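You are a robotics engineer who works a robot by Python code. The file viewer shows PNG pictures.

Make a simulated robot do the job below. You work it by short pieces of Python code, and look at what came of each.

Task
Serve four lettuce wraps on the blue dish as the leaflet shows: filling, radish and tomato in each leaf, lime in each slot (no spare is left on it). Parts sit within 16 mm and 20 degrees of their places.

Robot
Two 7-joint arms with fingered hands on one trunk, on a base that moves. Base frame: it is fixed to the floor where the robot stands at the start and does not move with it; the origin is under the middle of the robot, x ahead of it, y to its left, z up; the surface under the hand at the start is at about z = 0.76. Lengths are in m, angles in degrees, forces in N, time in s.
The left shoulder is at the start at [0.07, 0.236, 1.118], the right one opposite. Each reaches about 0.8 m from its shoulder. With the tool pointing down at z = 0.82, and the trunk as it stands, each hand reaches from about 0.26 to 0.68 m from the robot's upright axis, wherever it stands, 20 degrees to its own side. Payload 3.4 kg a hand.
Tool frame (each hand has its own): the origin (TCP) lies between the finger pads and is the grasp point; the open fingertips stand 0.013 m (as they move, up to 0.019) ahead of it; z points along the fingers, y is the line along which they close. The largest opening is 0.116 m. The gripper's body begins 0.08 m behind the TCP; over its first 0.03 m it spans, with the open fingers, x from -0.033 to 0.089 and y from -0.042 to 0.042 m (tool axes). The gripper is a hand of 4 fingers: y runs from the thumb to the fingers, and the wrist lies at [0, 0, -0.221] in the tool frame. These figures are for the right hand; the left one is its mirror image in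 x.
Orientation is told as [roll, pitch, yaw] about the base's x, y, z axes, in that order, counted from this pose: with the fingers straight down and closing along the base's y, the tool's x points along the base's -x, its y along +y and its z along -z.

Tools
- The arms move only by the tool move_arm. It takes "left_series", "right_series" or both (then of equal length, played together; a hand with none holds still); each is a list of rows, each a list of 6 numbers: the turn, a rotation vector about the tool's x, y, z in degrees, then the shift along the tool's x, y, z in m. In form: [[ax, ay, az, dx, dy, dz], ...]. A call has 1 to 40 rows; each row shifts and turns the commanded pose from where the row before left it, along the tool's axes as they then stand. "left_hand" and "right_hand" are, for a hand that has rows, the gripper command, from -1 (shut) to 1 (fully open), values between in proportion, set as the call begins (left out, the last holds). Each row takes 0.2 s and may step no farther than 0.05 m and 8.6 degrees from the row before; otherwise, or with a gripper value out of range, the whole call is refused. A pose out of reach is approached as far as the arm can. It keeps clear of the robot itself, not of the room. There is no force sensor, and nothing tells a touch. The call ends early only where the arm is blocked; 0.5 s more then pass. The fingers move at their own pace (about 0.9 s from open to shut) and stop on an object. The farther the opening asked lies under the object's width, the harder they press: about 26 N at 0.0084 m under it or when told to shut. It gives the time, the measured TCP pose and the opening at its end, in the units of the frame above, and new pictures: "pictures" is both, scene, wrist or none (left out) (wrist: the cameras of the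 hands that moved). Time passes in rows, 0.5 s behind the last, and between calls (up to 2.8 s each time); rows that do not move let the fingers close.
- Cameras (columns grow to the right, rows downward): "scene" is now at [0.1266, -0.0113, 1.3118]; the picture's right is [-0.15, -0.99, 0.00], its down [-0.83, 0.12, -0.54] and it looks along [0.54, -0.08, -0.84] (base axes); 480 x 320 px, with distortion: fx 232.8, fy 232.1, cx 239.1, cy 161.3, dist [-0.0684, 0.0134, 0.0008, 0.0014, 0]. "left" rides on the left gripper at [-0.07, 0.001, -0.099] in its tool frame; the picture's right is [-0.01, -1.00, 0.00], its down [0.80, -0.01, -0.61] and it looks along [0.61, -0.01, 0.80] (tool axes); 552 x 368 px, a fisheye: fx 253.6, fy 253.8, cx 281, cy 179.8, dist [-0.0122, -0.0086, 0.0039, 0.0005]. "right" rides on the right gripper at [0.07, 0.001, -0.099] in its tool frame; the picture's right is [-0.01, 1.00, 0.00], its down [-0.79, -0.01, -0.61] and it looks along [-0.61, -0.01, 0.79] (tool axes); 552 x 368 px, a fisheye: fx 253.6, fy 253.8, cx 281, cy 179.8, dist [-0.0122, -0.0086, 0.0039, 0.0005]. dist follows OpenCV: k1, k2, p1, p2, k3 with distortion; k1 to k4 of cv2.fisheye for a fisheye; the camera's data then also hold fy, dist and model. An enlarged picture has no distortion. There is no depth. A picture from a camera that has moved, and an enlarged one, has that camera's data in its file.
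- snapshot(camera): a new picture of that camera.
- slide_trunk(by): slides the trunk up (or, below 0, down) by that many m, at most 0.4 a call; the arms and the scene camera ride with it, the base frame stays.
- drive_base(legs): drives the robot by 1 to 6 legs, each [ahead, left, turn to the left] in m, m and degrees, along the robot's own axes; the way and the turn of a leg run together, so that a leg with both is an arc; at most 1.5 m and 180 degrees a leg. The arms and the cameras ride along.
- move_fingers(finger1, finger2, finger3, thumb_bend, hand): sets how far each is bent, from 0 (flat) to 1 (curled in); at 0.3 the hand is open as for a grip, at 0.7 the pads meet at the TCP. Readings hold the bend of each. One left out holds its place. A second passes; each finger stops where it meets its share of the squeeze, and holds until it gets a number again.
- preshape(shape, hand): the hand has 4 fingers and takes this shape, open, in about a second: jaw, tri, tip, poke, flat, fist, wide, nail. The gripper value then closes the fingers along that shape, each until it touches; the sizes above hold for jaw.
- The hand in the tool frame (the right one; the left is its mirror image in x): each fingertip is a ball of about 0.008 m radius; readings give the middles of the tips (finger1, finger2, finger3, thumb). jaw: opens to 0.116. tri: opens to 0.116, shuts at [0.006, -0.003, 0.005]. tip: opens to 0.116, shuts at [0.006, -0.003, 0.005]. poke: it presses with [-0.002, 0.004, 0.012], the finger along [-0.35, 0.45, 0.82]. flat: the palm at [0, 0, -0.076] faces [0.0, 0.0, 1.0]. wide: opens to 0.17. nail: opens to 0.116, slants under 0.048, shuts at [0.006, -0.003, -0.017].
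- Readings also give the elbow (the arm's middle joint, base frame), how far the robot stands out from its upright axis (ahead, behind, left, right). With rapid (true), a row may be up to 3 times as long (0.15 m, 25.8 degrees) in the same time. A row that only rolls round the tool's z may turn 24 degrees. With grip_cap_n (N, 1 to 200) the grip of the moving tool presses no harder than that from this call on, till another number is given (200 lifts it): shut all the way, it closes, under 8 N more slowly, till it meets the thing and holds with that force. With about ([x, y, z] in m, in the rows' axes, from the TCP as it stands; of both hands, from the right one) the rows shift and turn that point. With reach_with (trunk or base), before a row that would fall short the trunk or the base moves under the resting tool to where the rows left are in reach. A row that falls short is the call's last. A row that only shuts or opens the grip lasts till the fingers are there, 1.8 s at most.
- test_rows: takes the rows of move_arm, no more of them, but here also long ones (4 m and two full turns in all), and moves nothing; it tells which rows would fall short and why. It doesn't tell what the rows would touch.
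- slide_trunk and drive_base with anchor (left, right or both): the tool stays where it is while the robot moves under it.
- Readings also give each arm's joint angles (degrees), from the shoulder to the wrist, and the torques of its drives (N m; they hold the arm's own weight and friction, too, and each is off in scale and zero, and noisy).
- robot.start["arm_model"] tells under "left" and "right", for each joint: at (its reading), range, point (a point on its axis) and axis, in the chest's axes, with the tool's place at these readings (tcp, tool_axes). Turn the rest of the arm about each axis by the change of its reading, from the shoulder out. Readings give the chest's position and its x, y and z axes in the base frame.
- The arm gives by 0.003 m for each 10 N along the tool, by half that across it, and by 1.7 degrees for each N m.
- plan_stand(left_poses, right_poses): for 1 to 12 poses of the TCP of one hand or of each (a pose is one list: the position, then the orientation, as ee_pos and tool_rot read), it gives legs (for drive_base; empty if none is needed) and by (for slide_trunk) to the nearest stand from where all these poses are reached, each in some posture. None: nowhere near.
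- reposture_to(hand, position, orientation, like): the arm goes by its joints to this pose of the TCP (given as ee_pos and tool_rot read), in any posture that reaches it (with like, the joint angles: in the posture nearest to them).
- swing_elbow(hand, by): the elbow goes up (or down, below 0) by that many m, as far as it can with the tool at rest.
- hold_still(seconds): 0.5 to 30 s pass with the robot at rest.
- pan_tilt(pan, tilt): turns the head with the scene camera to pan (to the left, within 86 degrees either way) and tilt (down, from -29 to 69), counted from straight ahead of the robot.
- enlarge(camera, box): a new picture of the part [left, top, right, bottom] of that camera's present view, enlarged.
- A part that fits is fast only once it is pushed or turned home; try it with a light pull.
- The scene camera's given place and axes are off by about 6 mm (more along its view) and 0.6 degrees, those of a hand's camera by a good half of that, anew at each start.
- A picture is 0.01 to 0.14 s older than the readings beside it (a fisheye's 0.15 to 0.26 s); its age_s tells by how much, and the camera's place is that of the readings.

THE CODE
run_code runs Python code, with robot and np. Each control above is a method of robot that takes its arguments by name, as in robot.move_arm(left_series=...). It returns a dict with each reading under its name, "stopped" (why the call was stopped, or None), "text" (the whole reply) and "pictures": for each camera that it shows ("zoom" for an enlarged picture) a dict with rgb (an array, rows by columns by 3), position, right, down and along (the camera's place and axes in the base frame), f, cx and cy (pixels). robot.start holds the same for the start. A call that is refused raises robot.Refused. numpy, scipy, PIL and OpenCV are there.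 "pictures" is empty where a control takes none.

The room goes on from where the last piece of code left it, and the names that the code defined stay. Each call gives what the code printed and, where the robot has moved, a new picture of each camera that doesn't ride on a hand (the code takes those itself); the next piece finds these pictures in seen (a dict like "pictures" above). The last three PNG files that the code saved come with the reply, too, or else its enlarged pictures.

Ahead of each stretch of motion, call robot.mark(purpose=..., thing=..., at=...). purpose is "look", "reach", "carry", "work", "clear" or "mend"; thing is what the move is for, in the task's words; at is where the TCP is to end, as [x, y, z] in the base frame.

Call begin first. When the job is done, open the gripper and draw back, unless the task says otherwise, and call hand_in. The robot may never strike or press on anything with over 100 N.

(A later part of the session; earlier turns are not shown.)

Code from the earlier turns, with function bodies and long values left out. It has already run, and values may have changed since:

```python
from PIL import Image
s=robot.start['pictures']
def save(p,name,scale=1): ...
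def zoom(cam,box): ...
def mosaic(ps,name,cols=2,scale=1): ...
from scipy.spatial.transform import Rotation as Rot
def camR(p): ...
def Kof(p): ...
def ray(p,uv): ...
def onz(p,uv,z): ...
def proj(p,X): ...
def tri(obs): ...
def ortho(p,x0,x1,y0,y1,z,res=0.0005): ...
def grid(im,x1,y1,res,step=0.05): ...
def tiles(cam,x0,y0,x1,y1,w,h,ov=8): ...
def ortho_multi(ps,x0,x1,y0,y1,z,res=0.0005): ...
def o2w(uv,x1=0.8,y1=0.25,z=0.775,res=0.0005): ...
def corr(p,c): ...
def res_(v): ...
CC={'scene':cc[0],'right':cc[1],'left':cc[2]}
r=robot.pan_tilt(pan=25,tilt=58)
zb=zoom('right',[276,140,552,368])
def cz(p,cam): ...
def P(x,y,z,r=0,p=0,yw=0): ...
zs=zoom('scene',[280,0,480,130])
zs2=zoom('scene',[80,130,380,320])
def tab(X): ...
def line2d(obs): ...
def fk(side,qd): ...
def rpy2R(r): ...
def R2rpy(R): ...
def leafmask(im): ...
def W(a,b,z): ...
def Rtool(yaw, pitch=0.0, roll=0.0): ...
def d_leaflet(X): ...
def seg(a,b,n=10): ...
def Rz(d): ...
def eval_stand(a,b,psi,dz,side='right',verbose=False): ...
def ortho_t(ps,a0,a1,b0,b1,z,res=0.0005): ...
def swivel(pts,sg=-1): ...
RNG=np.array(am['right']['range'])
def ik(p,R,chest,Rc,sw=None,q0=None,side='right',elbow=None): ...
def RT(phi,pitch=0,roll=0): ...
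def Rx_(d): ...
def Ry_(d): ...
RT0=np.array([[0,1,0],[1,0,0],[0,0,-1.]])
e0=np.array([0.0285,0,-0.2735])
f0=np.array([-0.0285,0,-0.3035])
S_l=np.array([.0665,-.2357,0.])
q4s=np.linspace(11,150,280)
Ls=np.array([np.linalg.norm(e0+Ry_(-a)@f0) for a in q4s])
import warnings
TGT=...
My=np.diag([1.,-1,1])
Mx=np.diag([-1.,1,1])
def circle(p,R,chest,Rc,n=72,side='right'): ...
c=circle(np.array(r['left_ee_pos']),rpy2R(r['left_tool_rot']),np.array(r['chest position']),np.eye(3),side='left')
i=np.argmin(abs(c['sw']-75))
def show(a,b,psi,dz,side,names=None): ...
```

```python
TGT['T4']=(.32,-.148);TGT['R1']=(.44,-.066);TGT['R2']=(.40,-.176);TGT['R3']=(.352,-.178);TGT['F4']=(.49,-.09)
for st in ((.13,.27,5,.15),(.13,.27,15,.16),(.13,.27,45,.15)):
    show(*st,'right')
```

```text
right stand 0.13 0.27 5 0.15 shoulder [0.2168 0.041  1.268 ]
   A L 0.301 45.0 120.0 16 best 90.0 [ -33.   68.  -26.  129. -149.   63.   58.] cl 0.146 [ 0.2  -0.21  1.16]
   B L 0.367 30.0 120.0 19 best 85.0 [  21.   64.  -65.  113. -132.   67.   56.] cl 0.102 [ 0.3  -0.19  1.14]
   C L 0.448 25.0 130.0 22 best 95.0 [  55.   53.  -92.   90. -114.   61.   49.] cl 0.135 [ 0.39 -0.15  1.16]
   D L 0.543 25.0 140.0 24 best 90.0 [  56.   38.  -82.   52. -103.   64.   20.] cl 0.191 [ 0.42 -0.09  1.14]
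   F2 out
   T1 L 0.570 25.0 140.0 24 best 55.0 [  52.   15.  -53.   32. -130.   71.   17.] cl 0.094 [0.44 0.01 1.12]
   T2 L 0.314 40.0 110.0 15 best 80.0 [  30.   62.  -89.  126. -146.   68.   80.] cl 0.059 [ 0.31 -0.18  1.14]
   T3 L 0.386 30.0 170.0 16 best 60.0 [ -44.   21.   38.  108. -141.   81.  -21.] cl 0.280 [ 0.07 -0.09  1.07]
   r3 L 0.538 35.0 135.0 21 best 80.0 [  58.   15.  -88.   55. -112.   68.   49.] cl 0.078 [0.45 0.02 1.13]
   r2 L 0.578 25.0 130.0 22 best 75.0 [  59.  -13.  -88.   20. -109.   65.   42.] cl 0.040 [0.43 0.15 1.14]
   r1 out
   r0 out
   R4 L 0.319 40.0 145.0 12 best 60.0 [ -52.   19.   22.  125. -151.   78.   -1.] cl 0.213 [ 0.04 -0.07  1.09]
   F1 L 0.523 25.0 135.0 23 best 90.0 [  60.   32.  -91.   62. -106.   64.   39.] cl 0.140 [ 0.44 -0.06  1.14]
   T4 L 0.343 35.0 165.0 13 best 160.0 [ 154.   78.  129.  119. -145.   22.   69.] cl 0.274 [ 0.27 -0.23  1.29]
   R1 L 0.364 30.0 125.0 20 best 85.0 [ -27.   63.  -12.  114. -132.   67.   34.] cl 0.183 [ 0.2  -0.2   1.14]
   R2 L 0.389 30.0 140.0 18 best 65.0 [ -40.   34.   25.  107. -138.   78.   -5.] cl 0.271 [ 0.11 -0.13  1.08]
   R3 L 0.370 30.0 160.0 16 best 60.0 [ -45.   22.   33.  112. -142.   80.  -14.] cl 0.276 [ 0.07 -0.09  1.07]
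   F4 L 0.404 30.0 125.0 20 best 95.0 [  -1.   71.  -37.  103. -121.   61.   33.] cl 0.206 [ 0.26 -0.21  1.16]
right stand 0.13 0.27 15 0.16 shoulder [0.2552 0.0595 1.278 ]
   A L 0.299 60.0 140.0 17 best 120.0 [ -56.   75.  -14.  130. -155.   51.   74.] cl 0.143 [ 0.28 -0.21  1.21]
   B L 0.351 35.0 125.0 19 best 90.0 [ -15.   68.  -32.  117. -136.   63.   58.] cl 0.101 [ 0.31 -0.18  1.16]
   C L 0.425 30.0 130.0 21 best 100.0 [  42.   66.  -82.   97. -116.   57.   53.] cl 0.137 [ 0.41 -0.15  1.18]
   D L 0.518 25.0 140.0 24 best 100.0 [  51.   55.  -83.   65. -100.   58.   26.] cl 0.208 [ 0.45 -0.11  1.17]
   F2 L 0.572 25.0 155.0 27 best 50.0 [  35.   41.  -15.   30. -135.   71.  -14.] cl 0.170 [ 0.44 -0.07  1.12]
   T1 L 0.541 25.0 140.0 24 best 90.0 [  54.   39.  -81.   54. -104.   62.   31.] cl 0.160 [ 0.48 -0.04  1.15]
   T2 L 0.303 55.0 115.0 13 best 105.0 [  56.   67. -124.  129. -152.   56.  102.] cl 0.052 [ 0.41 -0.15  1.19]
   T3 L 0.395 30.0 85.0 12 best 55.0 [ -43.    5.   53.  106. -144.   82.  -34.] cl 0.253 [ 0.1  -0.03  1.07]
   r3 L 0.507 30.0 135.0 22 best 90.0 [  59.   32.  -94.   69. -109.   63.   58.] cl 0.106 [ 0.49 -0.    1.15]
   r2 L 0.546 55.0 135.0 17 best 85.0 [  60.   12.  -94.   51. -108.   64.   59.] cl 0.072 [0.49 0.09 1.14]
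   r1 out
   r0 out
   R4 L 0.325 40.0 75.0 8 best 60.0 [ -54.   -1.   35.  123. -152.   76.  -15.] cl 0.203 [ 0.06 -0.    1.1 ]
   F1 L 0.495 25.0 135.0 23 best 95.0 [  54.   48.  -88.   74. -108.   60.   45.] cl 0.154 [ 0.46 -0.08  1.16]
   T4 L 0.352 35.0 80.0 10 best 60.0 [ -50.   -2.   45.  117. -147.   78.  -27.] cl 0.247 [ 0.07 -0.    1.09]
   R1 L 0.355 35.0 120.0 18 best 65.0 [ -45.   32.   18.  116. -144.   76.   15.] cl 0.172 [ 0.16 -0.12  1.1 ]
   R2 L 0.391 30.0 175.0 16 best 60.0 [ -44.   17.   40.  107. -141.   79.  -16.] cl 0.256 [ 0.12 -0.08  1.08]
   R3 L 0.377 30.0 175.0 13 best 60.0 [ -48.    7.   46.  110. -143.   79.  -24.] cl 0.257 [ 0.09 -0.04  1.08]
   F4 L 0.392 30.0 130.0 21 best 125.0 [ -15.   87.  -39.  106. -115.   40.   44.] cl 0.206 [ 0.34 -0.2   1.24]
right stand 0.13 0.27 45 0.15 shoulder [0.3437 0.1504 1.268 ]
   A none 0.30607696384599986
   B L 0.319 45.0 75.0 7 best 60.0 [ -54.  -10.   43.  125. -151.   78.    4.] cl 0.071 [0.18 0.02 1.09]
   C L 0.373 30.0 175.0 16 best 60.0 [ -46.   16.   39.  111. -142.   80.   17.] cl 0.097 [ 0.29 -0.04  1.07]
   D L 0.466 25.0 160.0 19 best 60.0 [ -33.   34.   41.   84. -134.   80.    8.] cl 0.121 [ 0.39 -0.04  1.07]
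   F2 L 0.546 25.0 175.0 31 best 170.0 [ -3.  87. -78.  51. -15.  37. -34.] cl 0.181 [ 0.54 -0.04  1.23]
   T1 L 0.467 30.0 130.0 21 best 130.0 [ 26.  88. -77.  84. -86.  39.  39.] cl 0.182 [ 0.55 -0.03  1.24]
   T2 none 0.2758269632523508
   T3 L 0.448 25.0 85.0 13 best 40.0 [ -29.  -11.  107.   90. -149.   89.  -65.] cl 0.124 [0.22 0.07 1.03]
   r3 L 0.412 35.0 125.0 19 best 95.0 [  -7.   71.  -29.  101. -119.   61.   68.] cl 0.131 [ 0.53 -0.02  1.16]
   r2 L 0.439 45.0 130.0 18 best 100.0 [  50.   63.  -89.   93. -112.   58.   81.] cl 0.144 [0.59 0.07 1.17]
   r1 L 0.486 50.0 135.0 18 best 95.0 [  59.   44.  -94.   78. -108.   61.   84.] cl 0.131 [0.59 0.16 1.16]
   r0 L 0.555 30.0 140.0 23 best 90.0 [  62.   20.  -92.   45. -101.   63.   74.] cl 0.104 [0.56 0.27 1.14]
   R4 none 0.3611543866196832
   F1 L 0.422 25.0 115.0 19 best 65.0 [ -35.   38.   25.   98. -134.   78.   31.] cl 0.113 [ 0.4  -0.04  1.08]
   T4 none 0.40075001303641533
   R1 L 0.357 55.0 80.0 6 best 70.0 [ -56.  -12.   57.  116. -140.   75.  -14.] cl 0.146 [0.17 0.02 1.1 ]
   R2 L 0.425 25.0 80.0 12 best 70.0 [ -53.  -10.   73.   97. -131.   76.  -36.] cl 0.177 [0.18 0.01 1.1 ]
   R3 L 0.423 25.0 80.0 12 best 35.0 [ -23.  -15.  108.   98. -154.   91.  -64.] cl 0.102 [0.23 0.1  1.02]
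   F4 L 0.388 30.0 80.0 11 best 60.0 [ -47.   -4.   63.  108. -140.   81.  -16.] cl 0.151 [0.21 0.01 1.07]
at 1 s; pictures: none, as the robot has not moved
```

```python
im=Image.fromarray(np.asarray(s['scene']['rgb']).astype(np.uint8)).crop((60,240,360,320)).resize((1500,400),Image.BICUBIC)
im=Image.fromarray((255*(np.asarray(im)/255.)**0.6).astype(np.uint8));im.save('a.png')
o=ortho(cz(s['scene'],'scene'),0.0,0.5,-0.4,0.5,0.2,0.001);o=(255*(o/255.)**0.6).astype(np.uint8)
Image.fromarray(grid(o,0.5,0.5,0.001,0.1)).save('b.png')
o=ortho_t([cz(zs2,'scene')],-0.1,0.5,0.2,1.0,0.0,0.001);o=(255*(o/255.)**0.6).astype(np.uint8)
Image.fromarray(grid(o,0.5,1.0,0.001,0.1)).save('c.png')
```

```text
at 1 s; pictures: a.png, b.png, c.png
```

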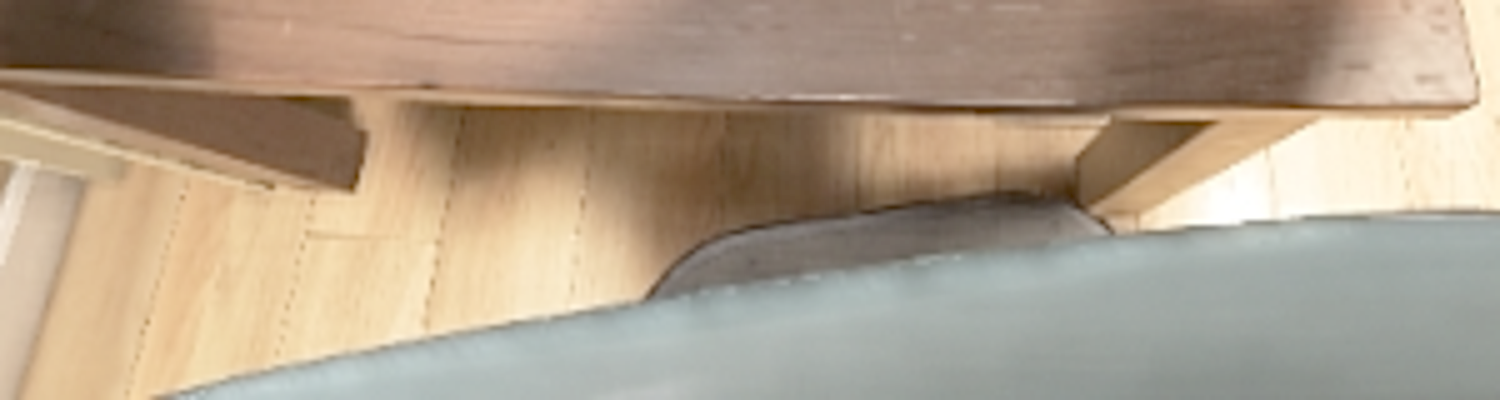

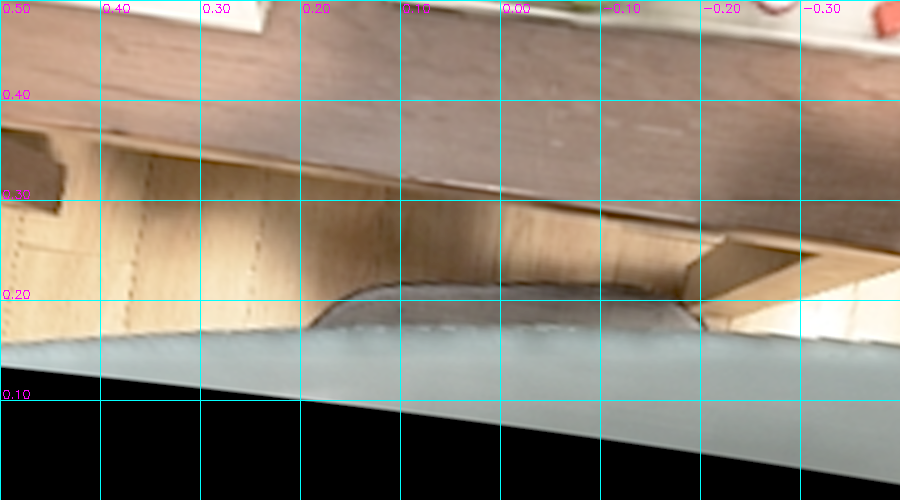

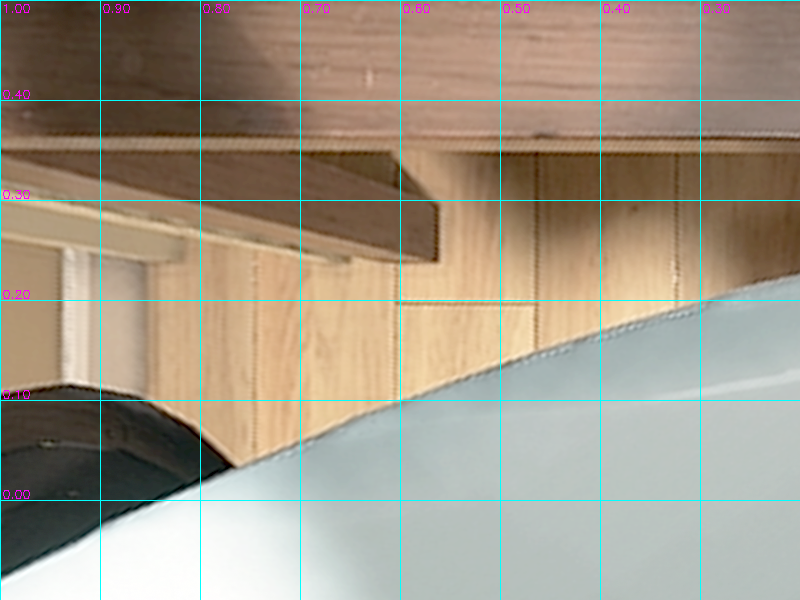

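```python
def brief(r,sides=('right',)):
    print('t',r['time_s'],'stopped',r['stopped'],'base',r['robot x, y, heading'],'chest',r['chest position'])
    for sd in sides:
        print(sd,'tab',tab(r[sd+'_ee_pos']),'rot',r[sd+'_tool_rot'],'gap',r[sd+'_finger_gap'],'q',r[sd+'_joint angles'],'elbow',tab(r[sd+'_elbow']).round(3))
robot.mark(purpose='reach',thing='lettuce leaf',at=[0.431,-0.198,1.228])
r=robot.slide_trunk(by=0.15);brief(r,('left','right'))
zs_b=zoom('scene',[280,0,480,130]);zb_b=zoom('right',[276,140,552,368])
mosaic([zs_b,zb_b],'a.png',scale=1.5)
```

```text
t 3.9 stopped None base [0.0006, -0.0026, -0.1] chest [0.0054, -0.0012, 1.2683]
left tab [0.5065 0.227  1.1509] rot [0.1, 0.0, 0.0] gap 0.1159 q [88.6, 29.2, -68.6, 79.5, -95.3, 110.1, -40.8] elbow [0.267 0.39  1.272]
right tab [ 0.4568 -0.1322  1.2271] rot [0.0, 0.2, 0.1] gap 0.1161 q [100.1, 47.6, -69.3, 103.5, -75.7, 115.3, 150.3] elbow [ 0.328 -0.377  1.314]
at 4 s; pictures: scene, a.png
```

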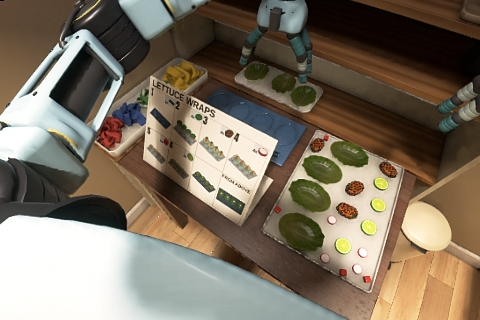

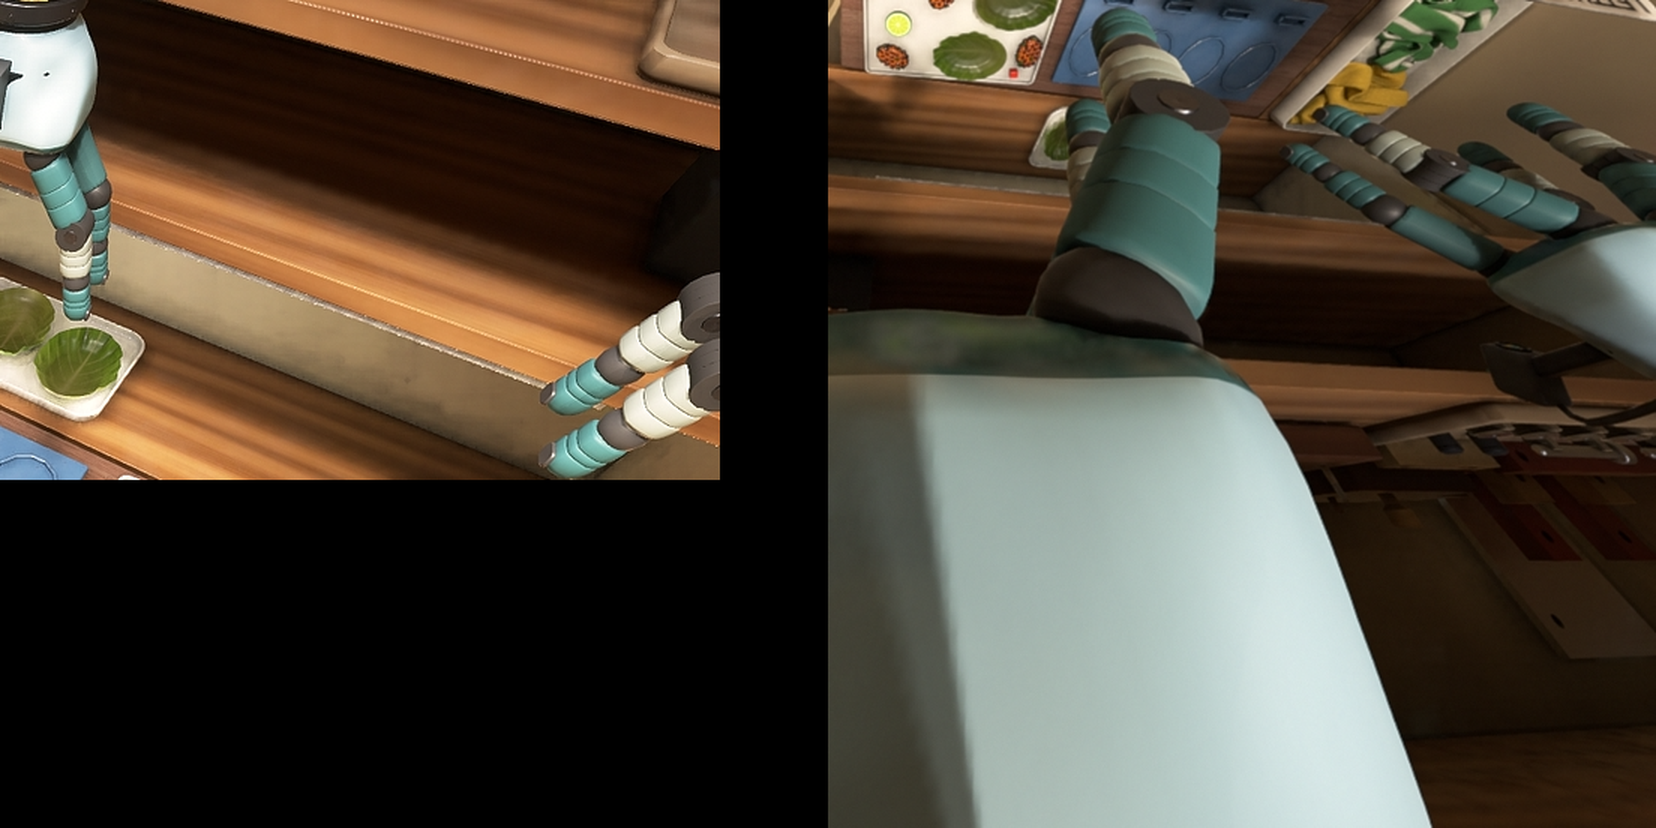

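```python
a=cz(zs,'scene');b=cz(zb,'right');a2=cz(zs_b,'scene');b2=cz(zb_b,'right')
print('board1 top edge',line2d([(a,(380/1.6,14/1.6)),(a,(760/1.6,113/1.6)),(b,((1090-718)/1.3,335/1.3)),(a2,(130/1.5,207/1.5)),(a2,(540/1.5,351/1.5)),(b2,((900-828)/1.5,199/1.5))]))
print('strip low edge',line2d([(a,(300/1.6,55/1.6)),(a,(760/1.6,172/1.6)),(a2,(130/1.5,237/1.5)),(a2,(530/1.5,385/1.5))]))
print('board2 top',line2d([(a2,(320/1.5,7/1.5)),(a2,(700/1.5,101/1.5)),(b2,((1300-828)/1.5,392/1.5))]))
print('board2 bottom',line2d([(a2,(200/1.5,12/1.5)),(a2,(700/1.5,145/1.5)),(b2,((1300-828)/1.5,363/1.5))]))
mosaic([zoom('right',[400,150,552,300]),zoom('right',[0,0,552,368])],'a.png',scale=1.5)
```

```text
board1 top edge (array([0.6953, 1.0986]), array([-0.001 , -0.0007,  0.0012,  0.0016, -0.0012,  0.0001]))
strip low edge (array([0.6954, 1.0743]), array([ 0.0023, -0.0022,  0.0006, -0.0007]))
board2 top (array([0.699 , 1.2481]), array([ 0.0009, -0.0009,  0.    ]))
board2 bottom (array([0.7281, 1.2191]), array([ 0.0008, -0.0009,  0.    ]))
at 4 s; pictures: a.png
```

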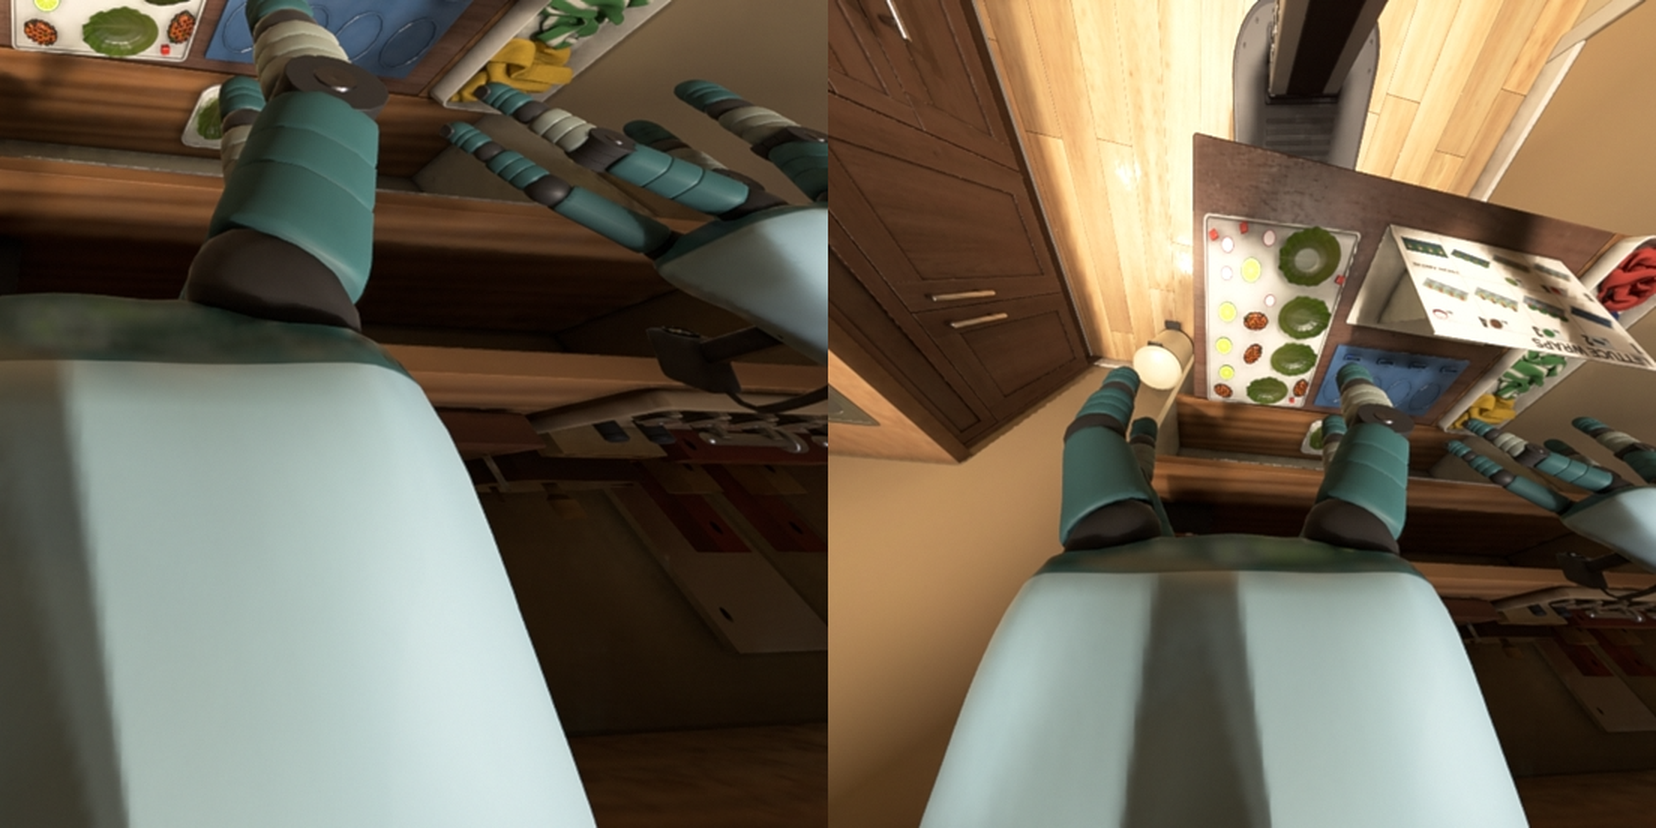

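```python
d_leaf0=d_leaflet
SH=[0.693,1.068]
def d_shelf(X):
    T=tab(np.atleast_2d(X)); da=SH[0]-T[:,0]; dz=SH[1]-T[:,2]
    return np.where((da>0)|(dz>0),np.hypot(np.maximum(da,0),np.maximum(dz,0)),np.maximum(da,dz))
def d_leaflet(X): return np.minimum(d_leaf0(X),d_shelf(X))
def show(a,b,psi,dz,T,side='right'):
    chest=W(a,b,1.118+dz);Rc=Rz(psi-8.5);print(side,'stand',a,b,psi,dz,'shoulder',tab(Rc@S_l+chest))
    for n,(p,R) in T.items():
        c=circle(p,R,chest,Rc,side=side)
        if c is None: print('  ',n,'out');continue
        ok=(c['mg']>3)&(c['cl']>0.005)&(c['sw']>0)
        if not ok.any(): print('  ',n,'none',c['L']);continue
        i=np.argmax(np.where(ok,np.minimum(c['mg'],c['cl']*1000),-1))
        print('  ',n,'L %.3f'%c['L'],c['sw'][ok].min(),c['sw'][ok].max(),ok.sum(),'best',c['sw'][i],c['Q'][i].round(0),'cl %.3f'%c['cl'][i],tab(c['E'][i]).round(2))
T={('r%d'%i):(W(.651,b,.79),RT(90)) for i,b in enumerate((.519,.416,.312,.209))}
for st in ((.14,.27,40,.12),(.14,.27,43,.15),(.14,.27,35,.08),(.14,.27,13,.15),(.14,.27,13,.10),(.14,.27,25,.12)):
    show(*st,T)
```

```text
right stand 0.14 0.27 40 0.12 shoulder [0.3424 0.1322 1.238 ]
   r0 L 0.544 30.0 140.0 23 best 45.0 [  47.   11.  -50.   52. -140.   84.   69.] cl 0.022 [0.52 0.25 1.07]
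   r1 L 0.477 40.0 90.0 11 best 50.0 [  32.   30.  -44.   81. -138.   89.   71.] cl 0.024 [0.53 0.14 1.04]
   r2 L 0.423 35.0 95.0 13 best 55.0 [  13.   43.  -29.   98. -136.   89.   66.] cl 0.026 [0.51 0.04 1.04]
   r3 L 0.390 25.0 110.0 18 best 60.0 [ -12.   48.   -5.  107. -135.   86.   56.] cl 0.031 [ 0.46 -0.03  1.05]
right stand 0.14 0.27 43 0.15 shoulder [0.3494 0.143  1.268 ]
   r0 L 0.546 25.0 135.0 23 best 45.0 [  44.   13.  -48.   51. -141.   80.   68.] cl 0.020 [0.52 0.25 1.09]
   r1 L 0.481 40.0 85.0 10 best 50.0 [  27.   31.  -41.   79. -139.   85.   70.] cl 0.022 [0.53 0.14 1.06]
   r2 L 0.431 35.0 95.0 13 best 55.0 [   7.   42.  -24.   96. -139.   84.   65.] cl 0.025 [0.51 0.05 1.06]
   r3 L 0.401 25.0 110.0 18 best 65.0 [ -17.   49.   -4.  104. -135.   80.   56.] cl 0.027 [ 0.47 -0.02  1.09]
right stand 0.14 0.27 35 0.08 shoulder [0.3297 0.1151 1.198 ]
   r0 L 0.549 35.0 140.0 22 best 50.0 [  55.    6.  -57.   49. -134.   86.   69.] cl 0.023 [0.52 0.24 1.05]
   r1 L 0.478 50.0 100.0 11 best 60.0 [  46.   30.  -59.   80. -127.   89.   75.] cl 0.022 [0.55 0.13 1.04]
   r2 L 0.420 35.0 100.0 14 best 60.0 [  28.   45.  -42.   98. -129.   91.   70.] cl 0.026 [0.53 0.03 1.02]
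   r3 L 0.383 25.0 115.0 19 best 70.0 [   5.   59.  -24.  109. -125.   86.   63.] cl 0.027 [ 0.49 -0.05  1.05]
right stand 0.14 0.27 13 0.15 shoulder [0.2578 0.0553 1.268 ]
   r0 out
   r1 out
   r2 L 0.535 40.0 135.0 20 best 55.0 [  47.   10.  -66.   57. -133.   78.   55.] cl 0.027 [0.47 0.08 1.09]
   r3 L 0.494 25.0 135.0 23 best 60.0 [  40.   28.  -61.   75. -131.   80.   52.] cl 0.029 [ 0.45 -0.01  1.08]
right stand 0.14 0.27 13 0.1 shoulder [0.2578 0.0553 1.218 ]
   r0 out
   r1 L 0.572 55.0 135.0 17 best 80.0 [  66.  -12.  -91.   30. -105.   72.   57.] cl 0.024 [0.47 0.19 1.11]
   r2 L 0.513 45.0 140.0 20 best 55.0 [  49.   14.  -64.   67. -131.   86.   59.] cl 0.029 [0.48 0.07 1.05]
   r3 L 0.470 25.0 135.0 23 best 65.0 [  46.   33.  -64.   83. -125.   84.   56.] cl 0.030 [ 0.47 -0.03  1.06]
right stand 0.14 0.27 25 0.12 shoulder [0.2999 0.0845 1.238 ]
   r0 out
   r1 L 0.533 50.0 135.0 18 best 55.0 [  50.   11.  -64.   58. -131.   82.   66.] cl 0.023 [0.51 0.15 1.07]
   r2 L 0.476 35.0 120.0 18 best 55.0 [  37.   29.  -54.   81. -134.   86.   63.] cl 0.027 [0.5  0.05 1.05]
   r3 L 0.436 25.0 120.0 20 best 60.0 [  24.   44.  -41.   94. -132.   86.   57.] cl 0.030 [ 0.47 -0.03  1.05]
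at 4 s; pictures: none, as the robot has not moved
```

```python
from scipy.spatial.transform import Slerp
from scipy.ndimage import gaussian_filter1d
ST={'r':r}
def cur(side='right'):
    r=ST['r']; return np.array(r[side+'_ee_pos'],float),rpy2R(r[side+'_tool_rot'])
def path(wps,side='right',v=0.04,w=8.0,blend=0.02,vend=0.008,vstart=0.015,start=None):
    """wps: list of (pos,R). Rounded polyline, eased at both ends. Returns list of poses."""
    p0,R0=start or cur(side);Ps=[p0];Rs=[R0]
    for p,R in wps: Ps.append(np.array(p,float));Rs.append(Rs[-1] if R is None else R)
    pp=[];qq=[]
    for i in range(len(Ps)-1):
        rv=Rot.from_matrix(Rs[i].T@Rs[i+1]).as_rotvec()
        L=max(np.linalg.norm(Ps[i+1]-Ps[i]),np.degrees(np.linalg.norm(rv))/w*v,1e-4);n=max(2,int(L/0.001))
        t=np.arange(n)/n
        pp.append(Ps[i]+t[:,None]*(Ps[i+1]-Ps[i]));qq.append((Rot.from_matrix(Rs[i])*Rot.from_rotvec(t[:,None]*rv)).as_quat())
    pp=np.vstack(pp+[Ps[-1][None]]);qq=np.vstack(qq+[Rot.from_matrix(Rs[-1]).as_quat()[None]])
    for i in range(1,len(qq)):
        if qq[i]@qq[i-1]<0: qq[i]*=-1
    if blend>0 and len(wps)>1:
        sg=blend/0.001/2;N=len(pp);m=min(N-1,int(4*sg))
        def sm(A):
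            B=np.vstack([2*A[0]-A[m:0:-1],A,2*A[-1]-A[-2:-m-2:-1]]);return gaussian_filter1d(B,sg,axis=0,mode='nearest')[m:m+N]
        e=(pp[0].copy(),pp[-1].copy(),qq[0].copy(),qq[-1].copy())
        pp=sm(pp);qq=sm(qq);pp[0],pp[-1],qq[0],qq[-1]=e
    RR=Rot.from_quat(qq)
    ds=np.maximum(np.linalg.norm(np.diff(pp,axis=0),axis=1),np.degrees((RR[:-1].inv()*RR[1:]).magnitude())/w*v)+1e-9
    S=np.r_[0,np.cumsum(ds)];sm_=(S[1:]+S[:-1])/2;acc=0.012
    vel=np.minimum(v,np.minimum(np.sqrt(vstart**2+2*acc*sm_),np.sqrt(vend**2+acc*(S[-1]-sm_))))
    Tm=np.r_[0,np.cumsum(ds/vel)];n=max(1,int(np.ceil(Tm[-1])));ts=np.arange(1,n+1)/n*Tm[-1];ts[-1]=Tm[-1]
    ts=np.minimum(ts,Tm[-1])
    Pn=np.array([np.interp(ts,Tm,pp[:,k]) for k in range(3)]).T;Rn=Slerp(Tm,RR)(ts).as_matrix()
    return [(p0,R0)]+list(zip(Pn,Rn))
def rows_of(poses):
    out=[]
    for (p,R),(p2,R2) in zip(poses[:-1],poses[1:]):
        out.append([float(x) for x in np.r_[np.degrees(Rot.from_matrix(R.T@R2).as_rotvec()),R.T@(p2-p)]])
    return out
def go(wps,side='right',hand=None,cap=None,pics=None,test=False,hold=0,**kw):
    poses=path(wps,side,**kw);rows=rows_of(poses)+[[0.]*6]*hold
    if test:
        print(len(rows),'rows:',robot.test_rows(**{side+'_series':rows[:40]})['text']);return poses
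    for k in range(0,len(rows),40):
        a={side+'_series':rows[k:k+40]}
        if hand is not None and k==0: a[side+'_hand']=float(hand)
        if cap is not None: a['grip_cap_n']=cap
        if pics and k+40>=len(rows): a['pictures']=pics
        r=robot.move_arm(**a);ST['r']=r
        if r['stopped']: break
    p,R=cur(side);pe,Re=poses[-1]
    print(len(rows),'rows; err mm',(tab(p-pe)*1000).round(1),'deg',np.degrees(Rot.from_matrix(R@Re.T).as_rotvec()).round(1));brief(r,(side,))
    if side=='right': print('   swivel %.0f'%swivel(fk('right',r['right_joint angles'])[2]))
    return r
def mark(purpose,thing,p): robot.mark(purpose=purpose,thing=thing,at=[float(x) for x in p])
pl=np.array([0.465,0.13,1.135])
mark('clear','idle left hand, away from the shelf',pl)
r=go([(pl,Rtool(0,-15))],side='left');print(rpy2R(r['left_tool_rot'])[:,2], r['stands out'])
```

```text
5 rows; err mm [-0.3 -1.7  2.2] deg [-0.2  0.1 -0.1]
t 6.2 stopped None base [0.0006, -0.0026, -0.1] chest [0.0044, -0.0001, 1.2691]
left tab [0.4404 0.1956 1.1372] rot [-0.2, -14.9, 0.0] gap 0.1159 q [90.5, 42.9, -75.0, 114.9, -97.5, 98.6, -20.0] elbow [0.227 0.441 1.278]
[ 0.2571 -0.0035 -0.9664] [0.525, 0.263, 0.469, 0.492]
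at 6 s; pictures: scene
```

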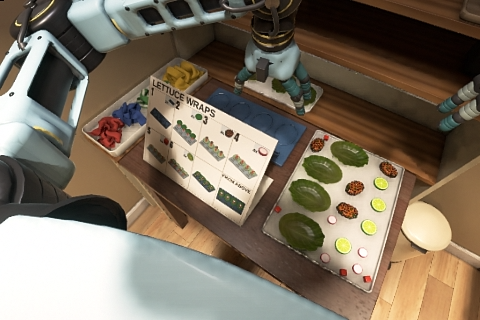

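```python
tb=W(.138,.27,0)
mark('reach','lettuce leaf',[0.62,0.08,1.228])
r=robot.drive_base(legs=[[float(tb[0]-0.0006),float(tb[1]+0.0026),4.6]]);ST['r']=r;brief(r,('left','right'))
print(tab(r['chest position']),r['chest axes'],r['stands out'])
save(r['pictures']['scene'],'a.png',2)
vR=robot.snapshot(camera='right')['pictures']['right'];vL=robot.snapshot(camera='left')['pictures']['left']
mosaic([vL,vR],'b.png',scale=1.5)
```

```text
t 9.0 stopped None base [0.1615, 0.2533, 5.0] chest [0.1658, 0.2528, 1.268]
left tab [0.5431 0.5072 1.1375] rot [0.0, -14.9, 5.0] gap 0.1159 q [90.6, 42.9, -75.1, 114.9, -97.6, 98.8, -19.9] elbow [0.313 0.732 1.275]
right tab [0.5883 0.1833 1.2285] rot [0.1, 0.1, 4.9] gap 0.1161 q [100.2, 47.5, -69.3, 103.3, -75.6, 115.4, 150.3] elbow [ 0.482 -0.073  1.315]
[0.1266 0.2745 1.268 ] [[0.9961, 0.0878, -0.0023], [-0.0878, 0.9961, 0.0006], [0.0024, -0.0004, 1.0]] [0.525, 0.263, 0.468, 0.493]
at 9 s; pictures: scene, a.png, b.png
```

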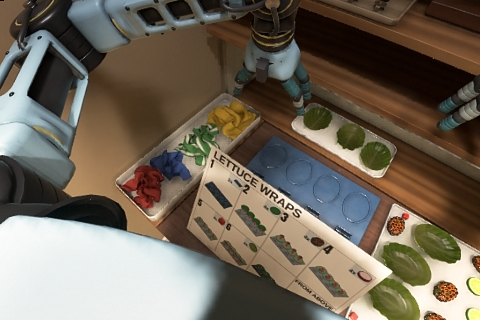

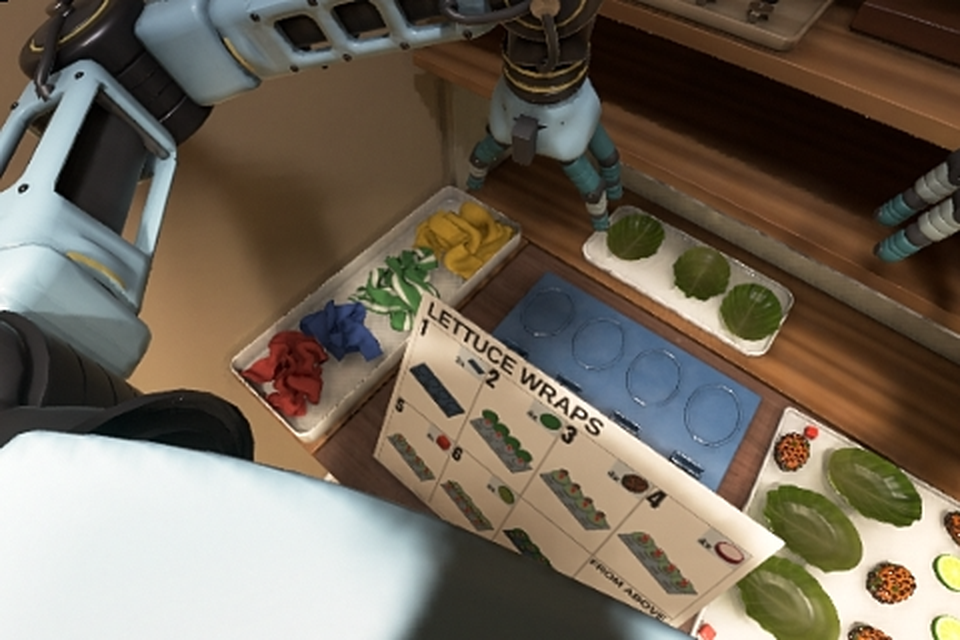

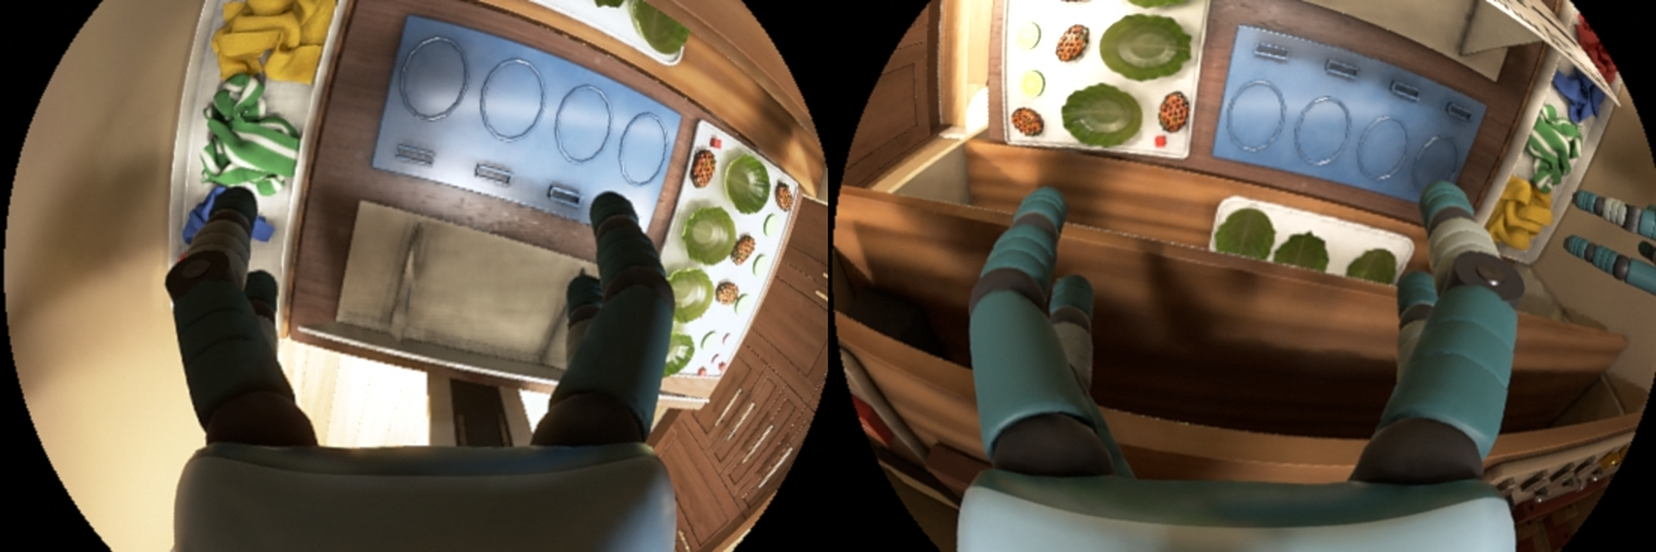

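```python
def look(cam,X,half=0.05,correct=True):
    """enlarged picture around world point X covering about +-half m"""
    p=robot.snapshot(camera=cam)['pictures'][cam] if LK.get(cam,(None,))[0]!=ST['r']['time_s'] else LK[cam][1]
    LK[cam]=(ST['r']['time_s'],p)
    uv=proj(corr(p,CC[cam]),X);d=np.linalg.norm(np.array(X)-p['position']);h=max(p['f']*half/d,12)
    H,Wd=p['rgb'].shape[:2]
    b=[uv[0]-h*(1.3 if cam=='scene' else 1),uv[1]-h,uv[0]+h*(1.3 if cam=='scene' else 1),uv[1]+h]
    b=[int(np.clip(b[0],0,Wd-8)),int(np.clip(b[1],0,H-8)),int(np.clip(b[2],8,Wd)),int(np.clip(b[3],8,H))]
    z=zoom(cam,b); return cz(z,cam) if correct else z
LK={}
pts=[W(.62,b,.77) for b in (.52,.416,.312,.209)]+[W(.55,b,.77) for b in (.47,.26)]+[W(.68,.06,.77),W(.68,-.1,.77),W(.55,.03,.77),W(.55,-.12,.77)]
V2={c:[look(c,X,0.11,False) for X in pts] for c in ('scene','right','left')}
for c,n in zip(V2,'abc'):
    Image.fromarray(grid(ortho_t([cz(p,c) for p in V2[c]],0.43,0.77,-0.22,0.6,0.775,0.0005),0.77,0.6,0.0005,0.05)).save(n+'.png')
```

```text
at 9 s; pictures: a.png, b.png, c.png
```

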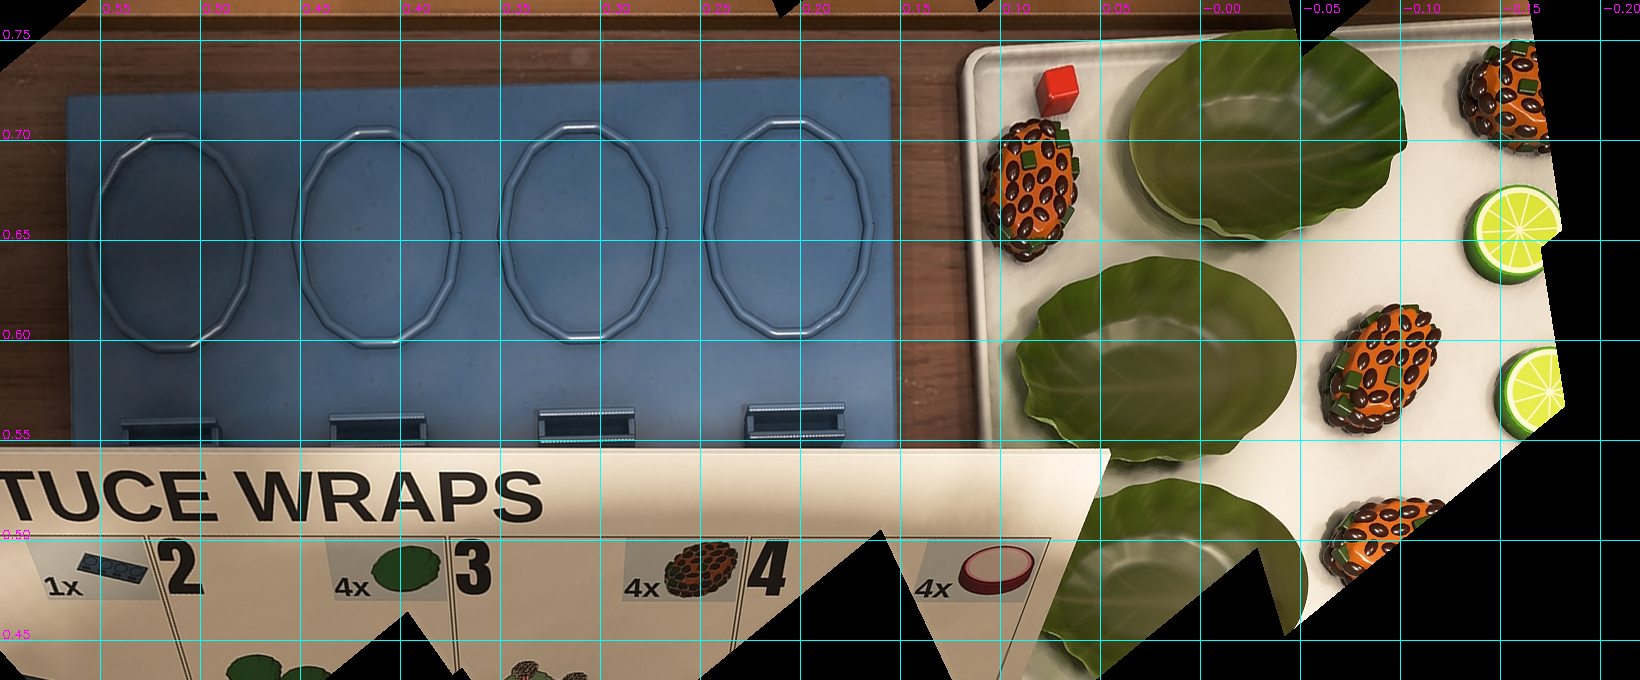

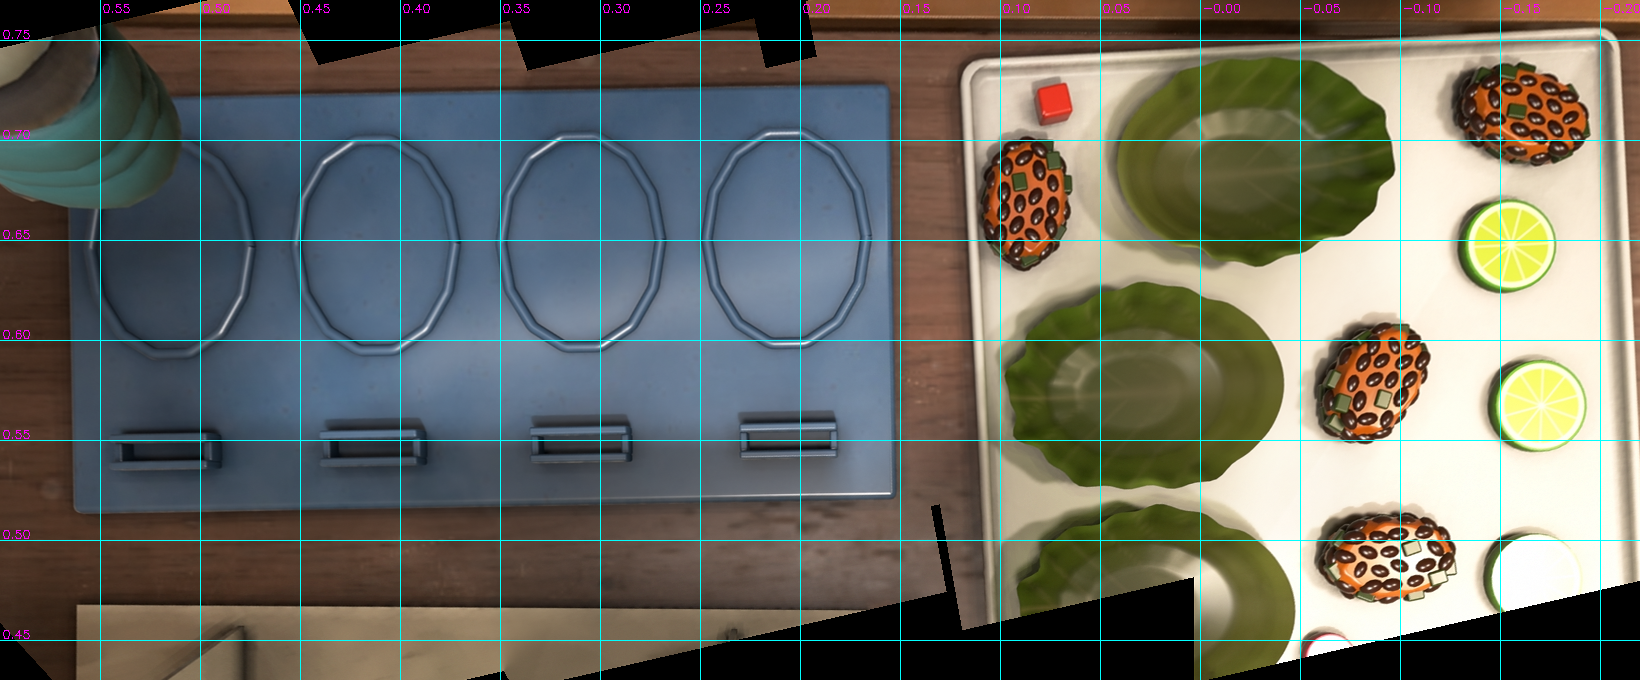

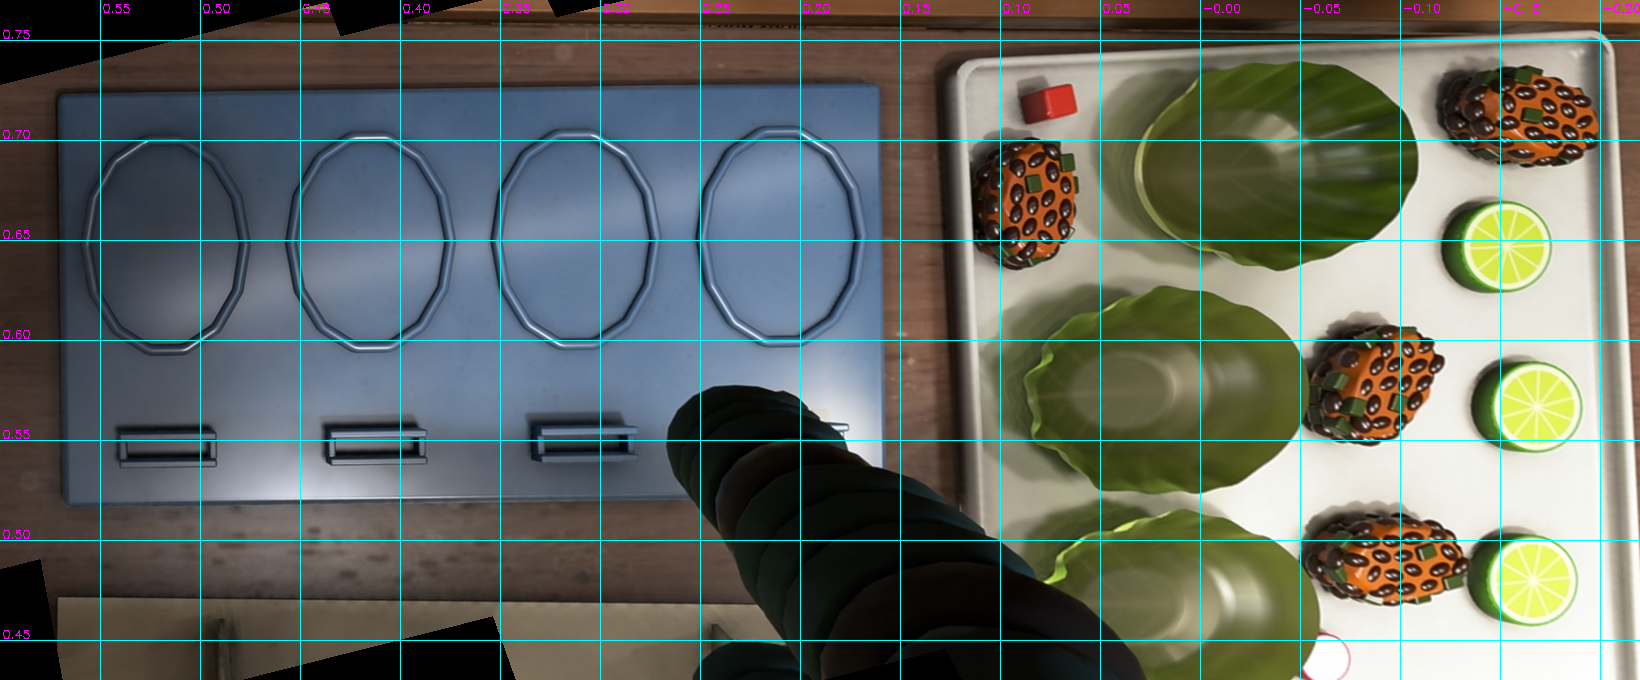

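```python
pA=W(.351,0.0,.87)
wp=[(W(.48,0.01,1.11),RT(8)),(W(.37,0,.95),RT(3.5)),(pA,RT(3.5))]
ps=go(wp+[(W(.351,0,.78),None),(W(.351,0,.84),None),(W(.58,0.05,.84),RT(60)),(W(.6,.31,.83),RT(90)),(W(.651,.312,.79),RT(90))],test=True)
```

```text
34 rows: right hand would fall short: row 8, 9, 10, 11, 12, 13, 14 (row 8: joint 4 at its end (1 is at the shoulder); short by 0.037 m and 1.0 degrees; another posture of the arm reaches the last pose; with reach_with the robot looks for a place from which the rows are in reach)
right fingertips at the last pose, as now bent (base frame): [[0.622, 0.202, 0.785], [0.627, 0.24, 0.785], [0.758, 0.221, 0.786], [0.752, 0.183, 0.786]]
at 9 s; pictures: scene
```

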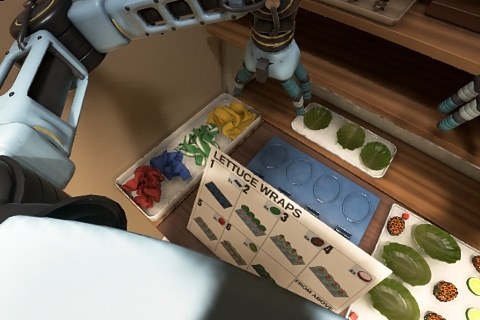

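```python
pA=W(.351,0.0,.835)
wp=[(W(.53,0.03,1.10),RT(8)),(W(.46,0,.89),RT(3.5)),(pA,RT(3.5))]
ps=go(wp+[(W(.351,0,.78),None),(W(.351,0,.83),None),(W(.58,0.05,.84),RT(60)),(W(.6,.31,.83),RT(90)),(W(.651,.312,.79),RT(90))],test=True,blend=0.04)
def chest_now():
    r=ST['r'];return np.array(r['chest position']),np.array(r['chest axes']).T
def ranges(ps,step=1):
    ch,Rc=chest_now()
    for k,(p,R) in list(enumerate(ps))[::step]:
        c=circle(p,R,ch,Rc)
        if c is None: print(k,tab(p),'out');continue
        ok=(c['mg']>1)&(c['cl']>0.0)&(c['sw']>0)
        i=np.argmin(abs(c['sw']-75))
        print(k,tab(p).round(3),'L %.3f'%c['L'],(c['sw'][ok].min(),c['sw'][ok].max()) if ok.any() else None,'at75',c['Q'][i].round(0),'cl %.3f'%c['cl'][i])
ranges(ps,2)
```

```text
33 rows: every row is in reach
right fingertips at the last pose, as now bent (base frame): [[0.622, 0.203, 0.785], [0.627, 0.24, 0.785], [0.758, 0.221, 0.786], [0.752, 0.184, 0.786]]
0 [0.588 0.183 1.228] L 0.407 (np.float64(85.0), np.float64(135.0)) at75 [ 96.  46. -64. 102. -78. 118. 151.] cl 0.064
2 [0.573 0.144 1.196] L 0.370 (np.float64(80.0), np.float64(125.0)) at75 [ 90.  56. -62. 112. -79. 116. 150.] cl 0.080
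4 [0.551 0.086 1.147] L 0.323 (np.float64(75.0), np.float64(105.0)) at75 [ 72.  71. -50. 124. -82. 112. 146.] cl 0.106
6 [0.529 0.033 1.095] L 0.288 (np.float64(70.0), np.float64(85.0)) at75 [ 10.  79.   4. 132. -89. 108. 139.] cl 0.136
8 [0.504 0.019 1.022] L 0.262 (np.float64(60.0), np.float64(85.0)) at75 [ -28.   72.   28.  138. -102.  101.  135.] cl 0.164
10 [0.479 0.008 0.947] L 0.258 (np.float64(50.0), np.float64(85.0)) at75 [ -42.   64.   26.  139. -117.   92.  132.] cl 0.172
12 [0.441 0.    0.881] L 0.262 (np.float64(25.0), np.float64(125.0)) at75 [ -51.   55.   20.  138. -131.   84.  129.] cl 0.144
14 [ 0.371 -0.     0.844] L 0.246 (np.float64(35.0), np.float64(135.0)) at75 [ -64.   42.   17.  142. -146.   77.  124.] cl 0.149
16 [0.356 0.001 0.82 ] L 0.258 (np.float64(40.0), np.float64(135.0)) at75 [ -64.   39.   13.  139. -151.   73.  121.] cl 0.148
18 [0.418 0.015 0.833] L 0.278 (np.float64(30.0), np.float64(105.0)) at75 [ -49.   54.    7.  134. -141.   77.  115.] cl 0.120
20 [0.482 0.029 0.836] L 0.318 (np.float64(25.0), np.float64(110.0)) at75 [ -25.   61.   -9.  125. -133.   79.  103.] cl 0.106
22 [0.546 0.043 0.839] L 0.365 (np.float64(25.0), np.float64(120.0)) at75 [   2.   62.  -29.  113. -126.   80.   86.] cl 0.116
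24 [0.583 0.095 0.838] L 0.397 (np.float64(20.0), np.float64(125.0)) at75 [  28.   57.  -53.  105. -123.   80.   78.] cl 0.082
26 [0.59  0.174 0.835] L 0.418 (np.float64(20.0), np.float64(130.0)) at75 [  45.   47.  -71.   99. -122.   79.   79.] cl 0.070
28 [0.596 0.252 0.832] L 0.452 (np.float64(30.0), np.float64(135.0)) at75 [  54.   33.  -81.   89. -120.   78.   77.] cl 0.060
30 [0.612 0.307 0.82 ] L 0.495 (np.float64(35.0), np.float64(140.0)) at75 [  58.   21.  -84.   74. -118.   76.   69.] cl 0.045
32 [0.643 0.312 0.797] L 0.531 (np.float64(40.0), np.float64(140.0)) at75 [  58.   14.  -84.   59. -116.   72.   61.] cl 0.026
at 9 s; pictures: scene
```

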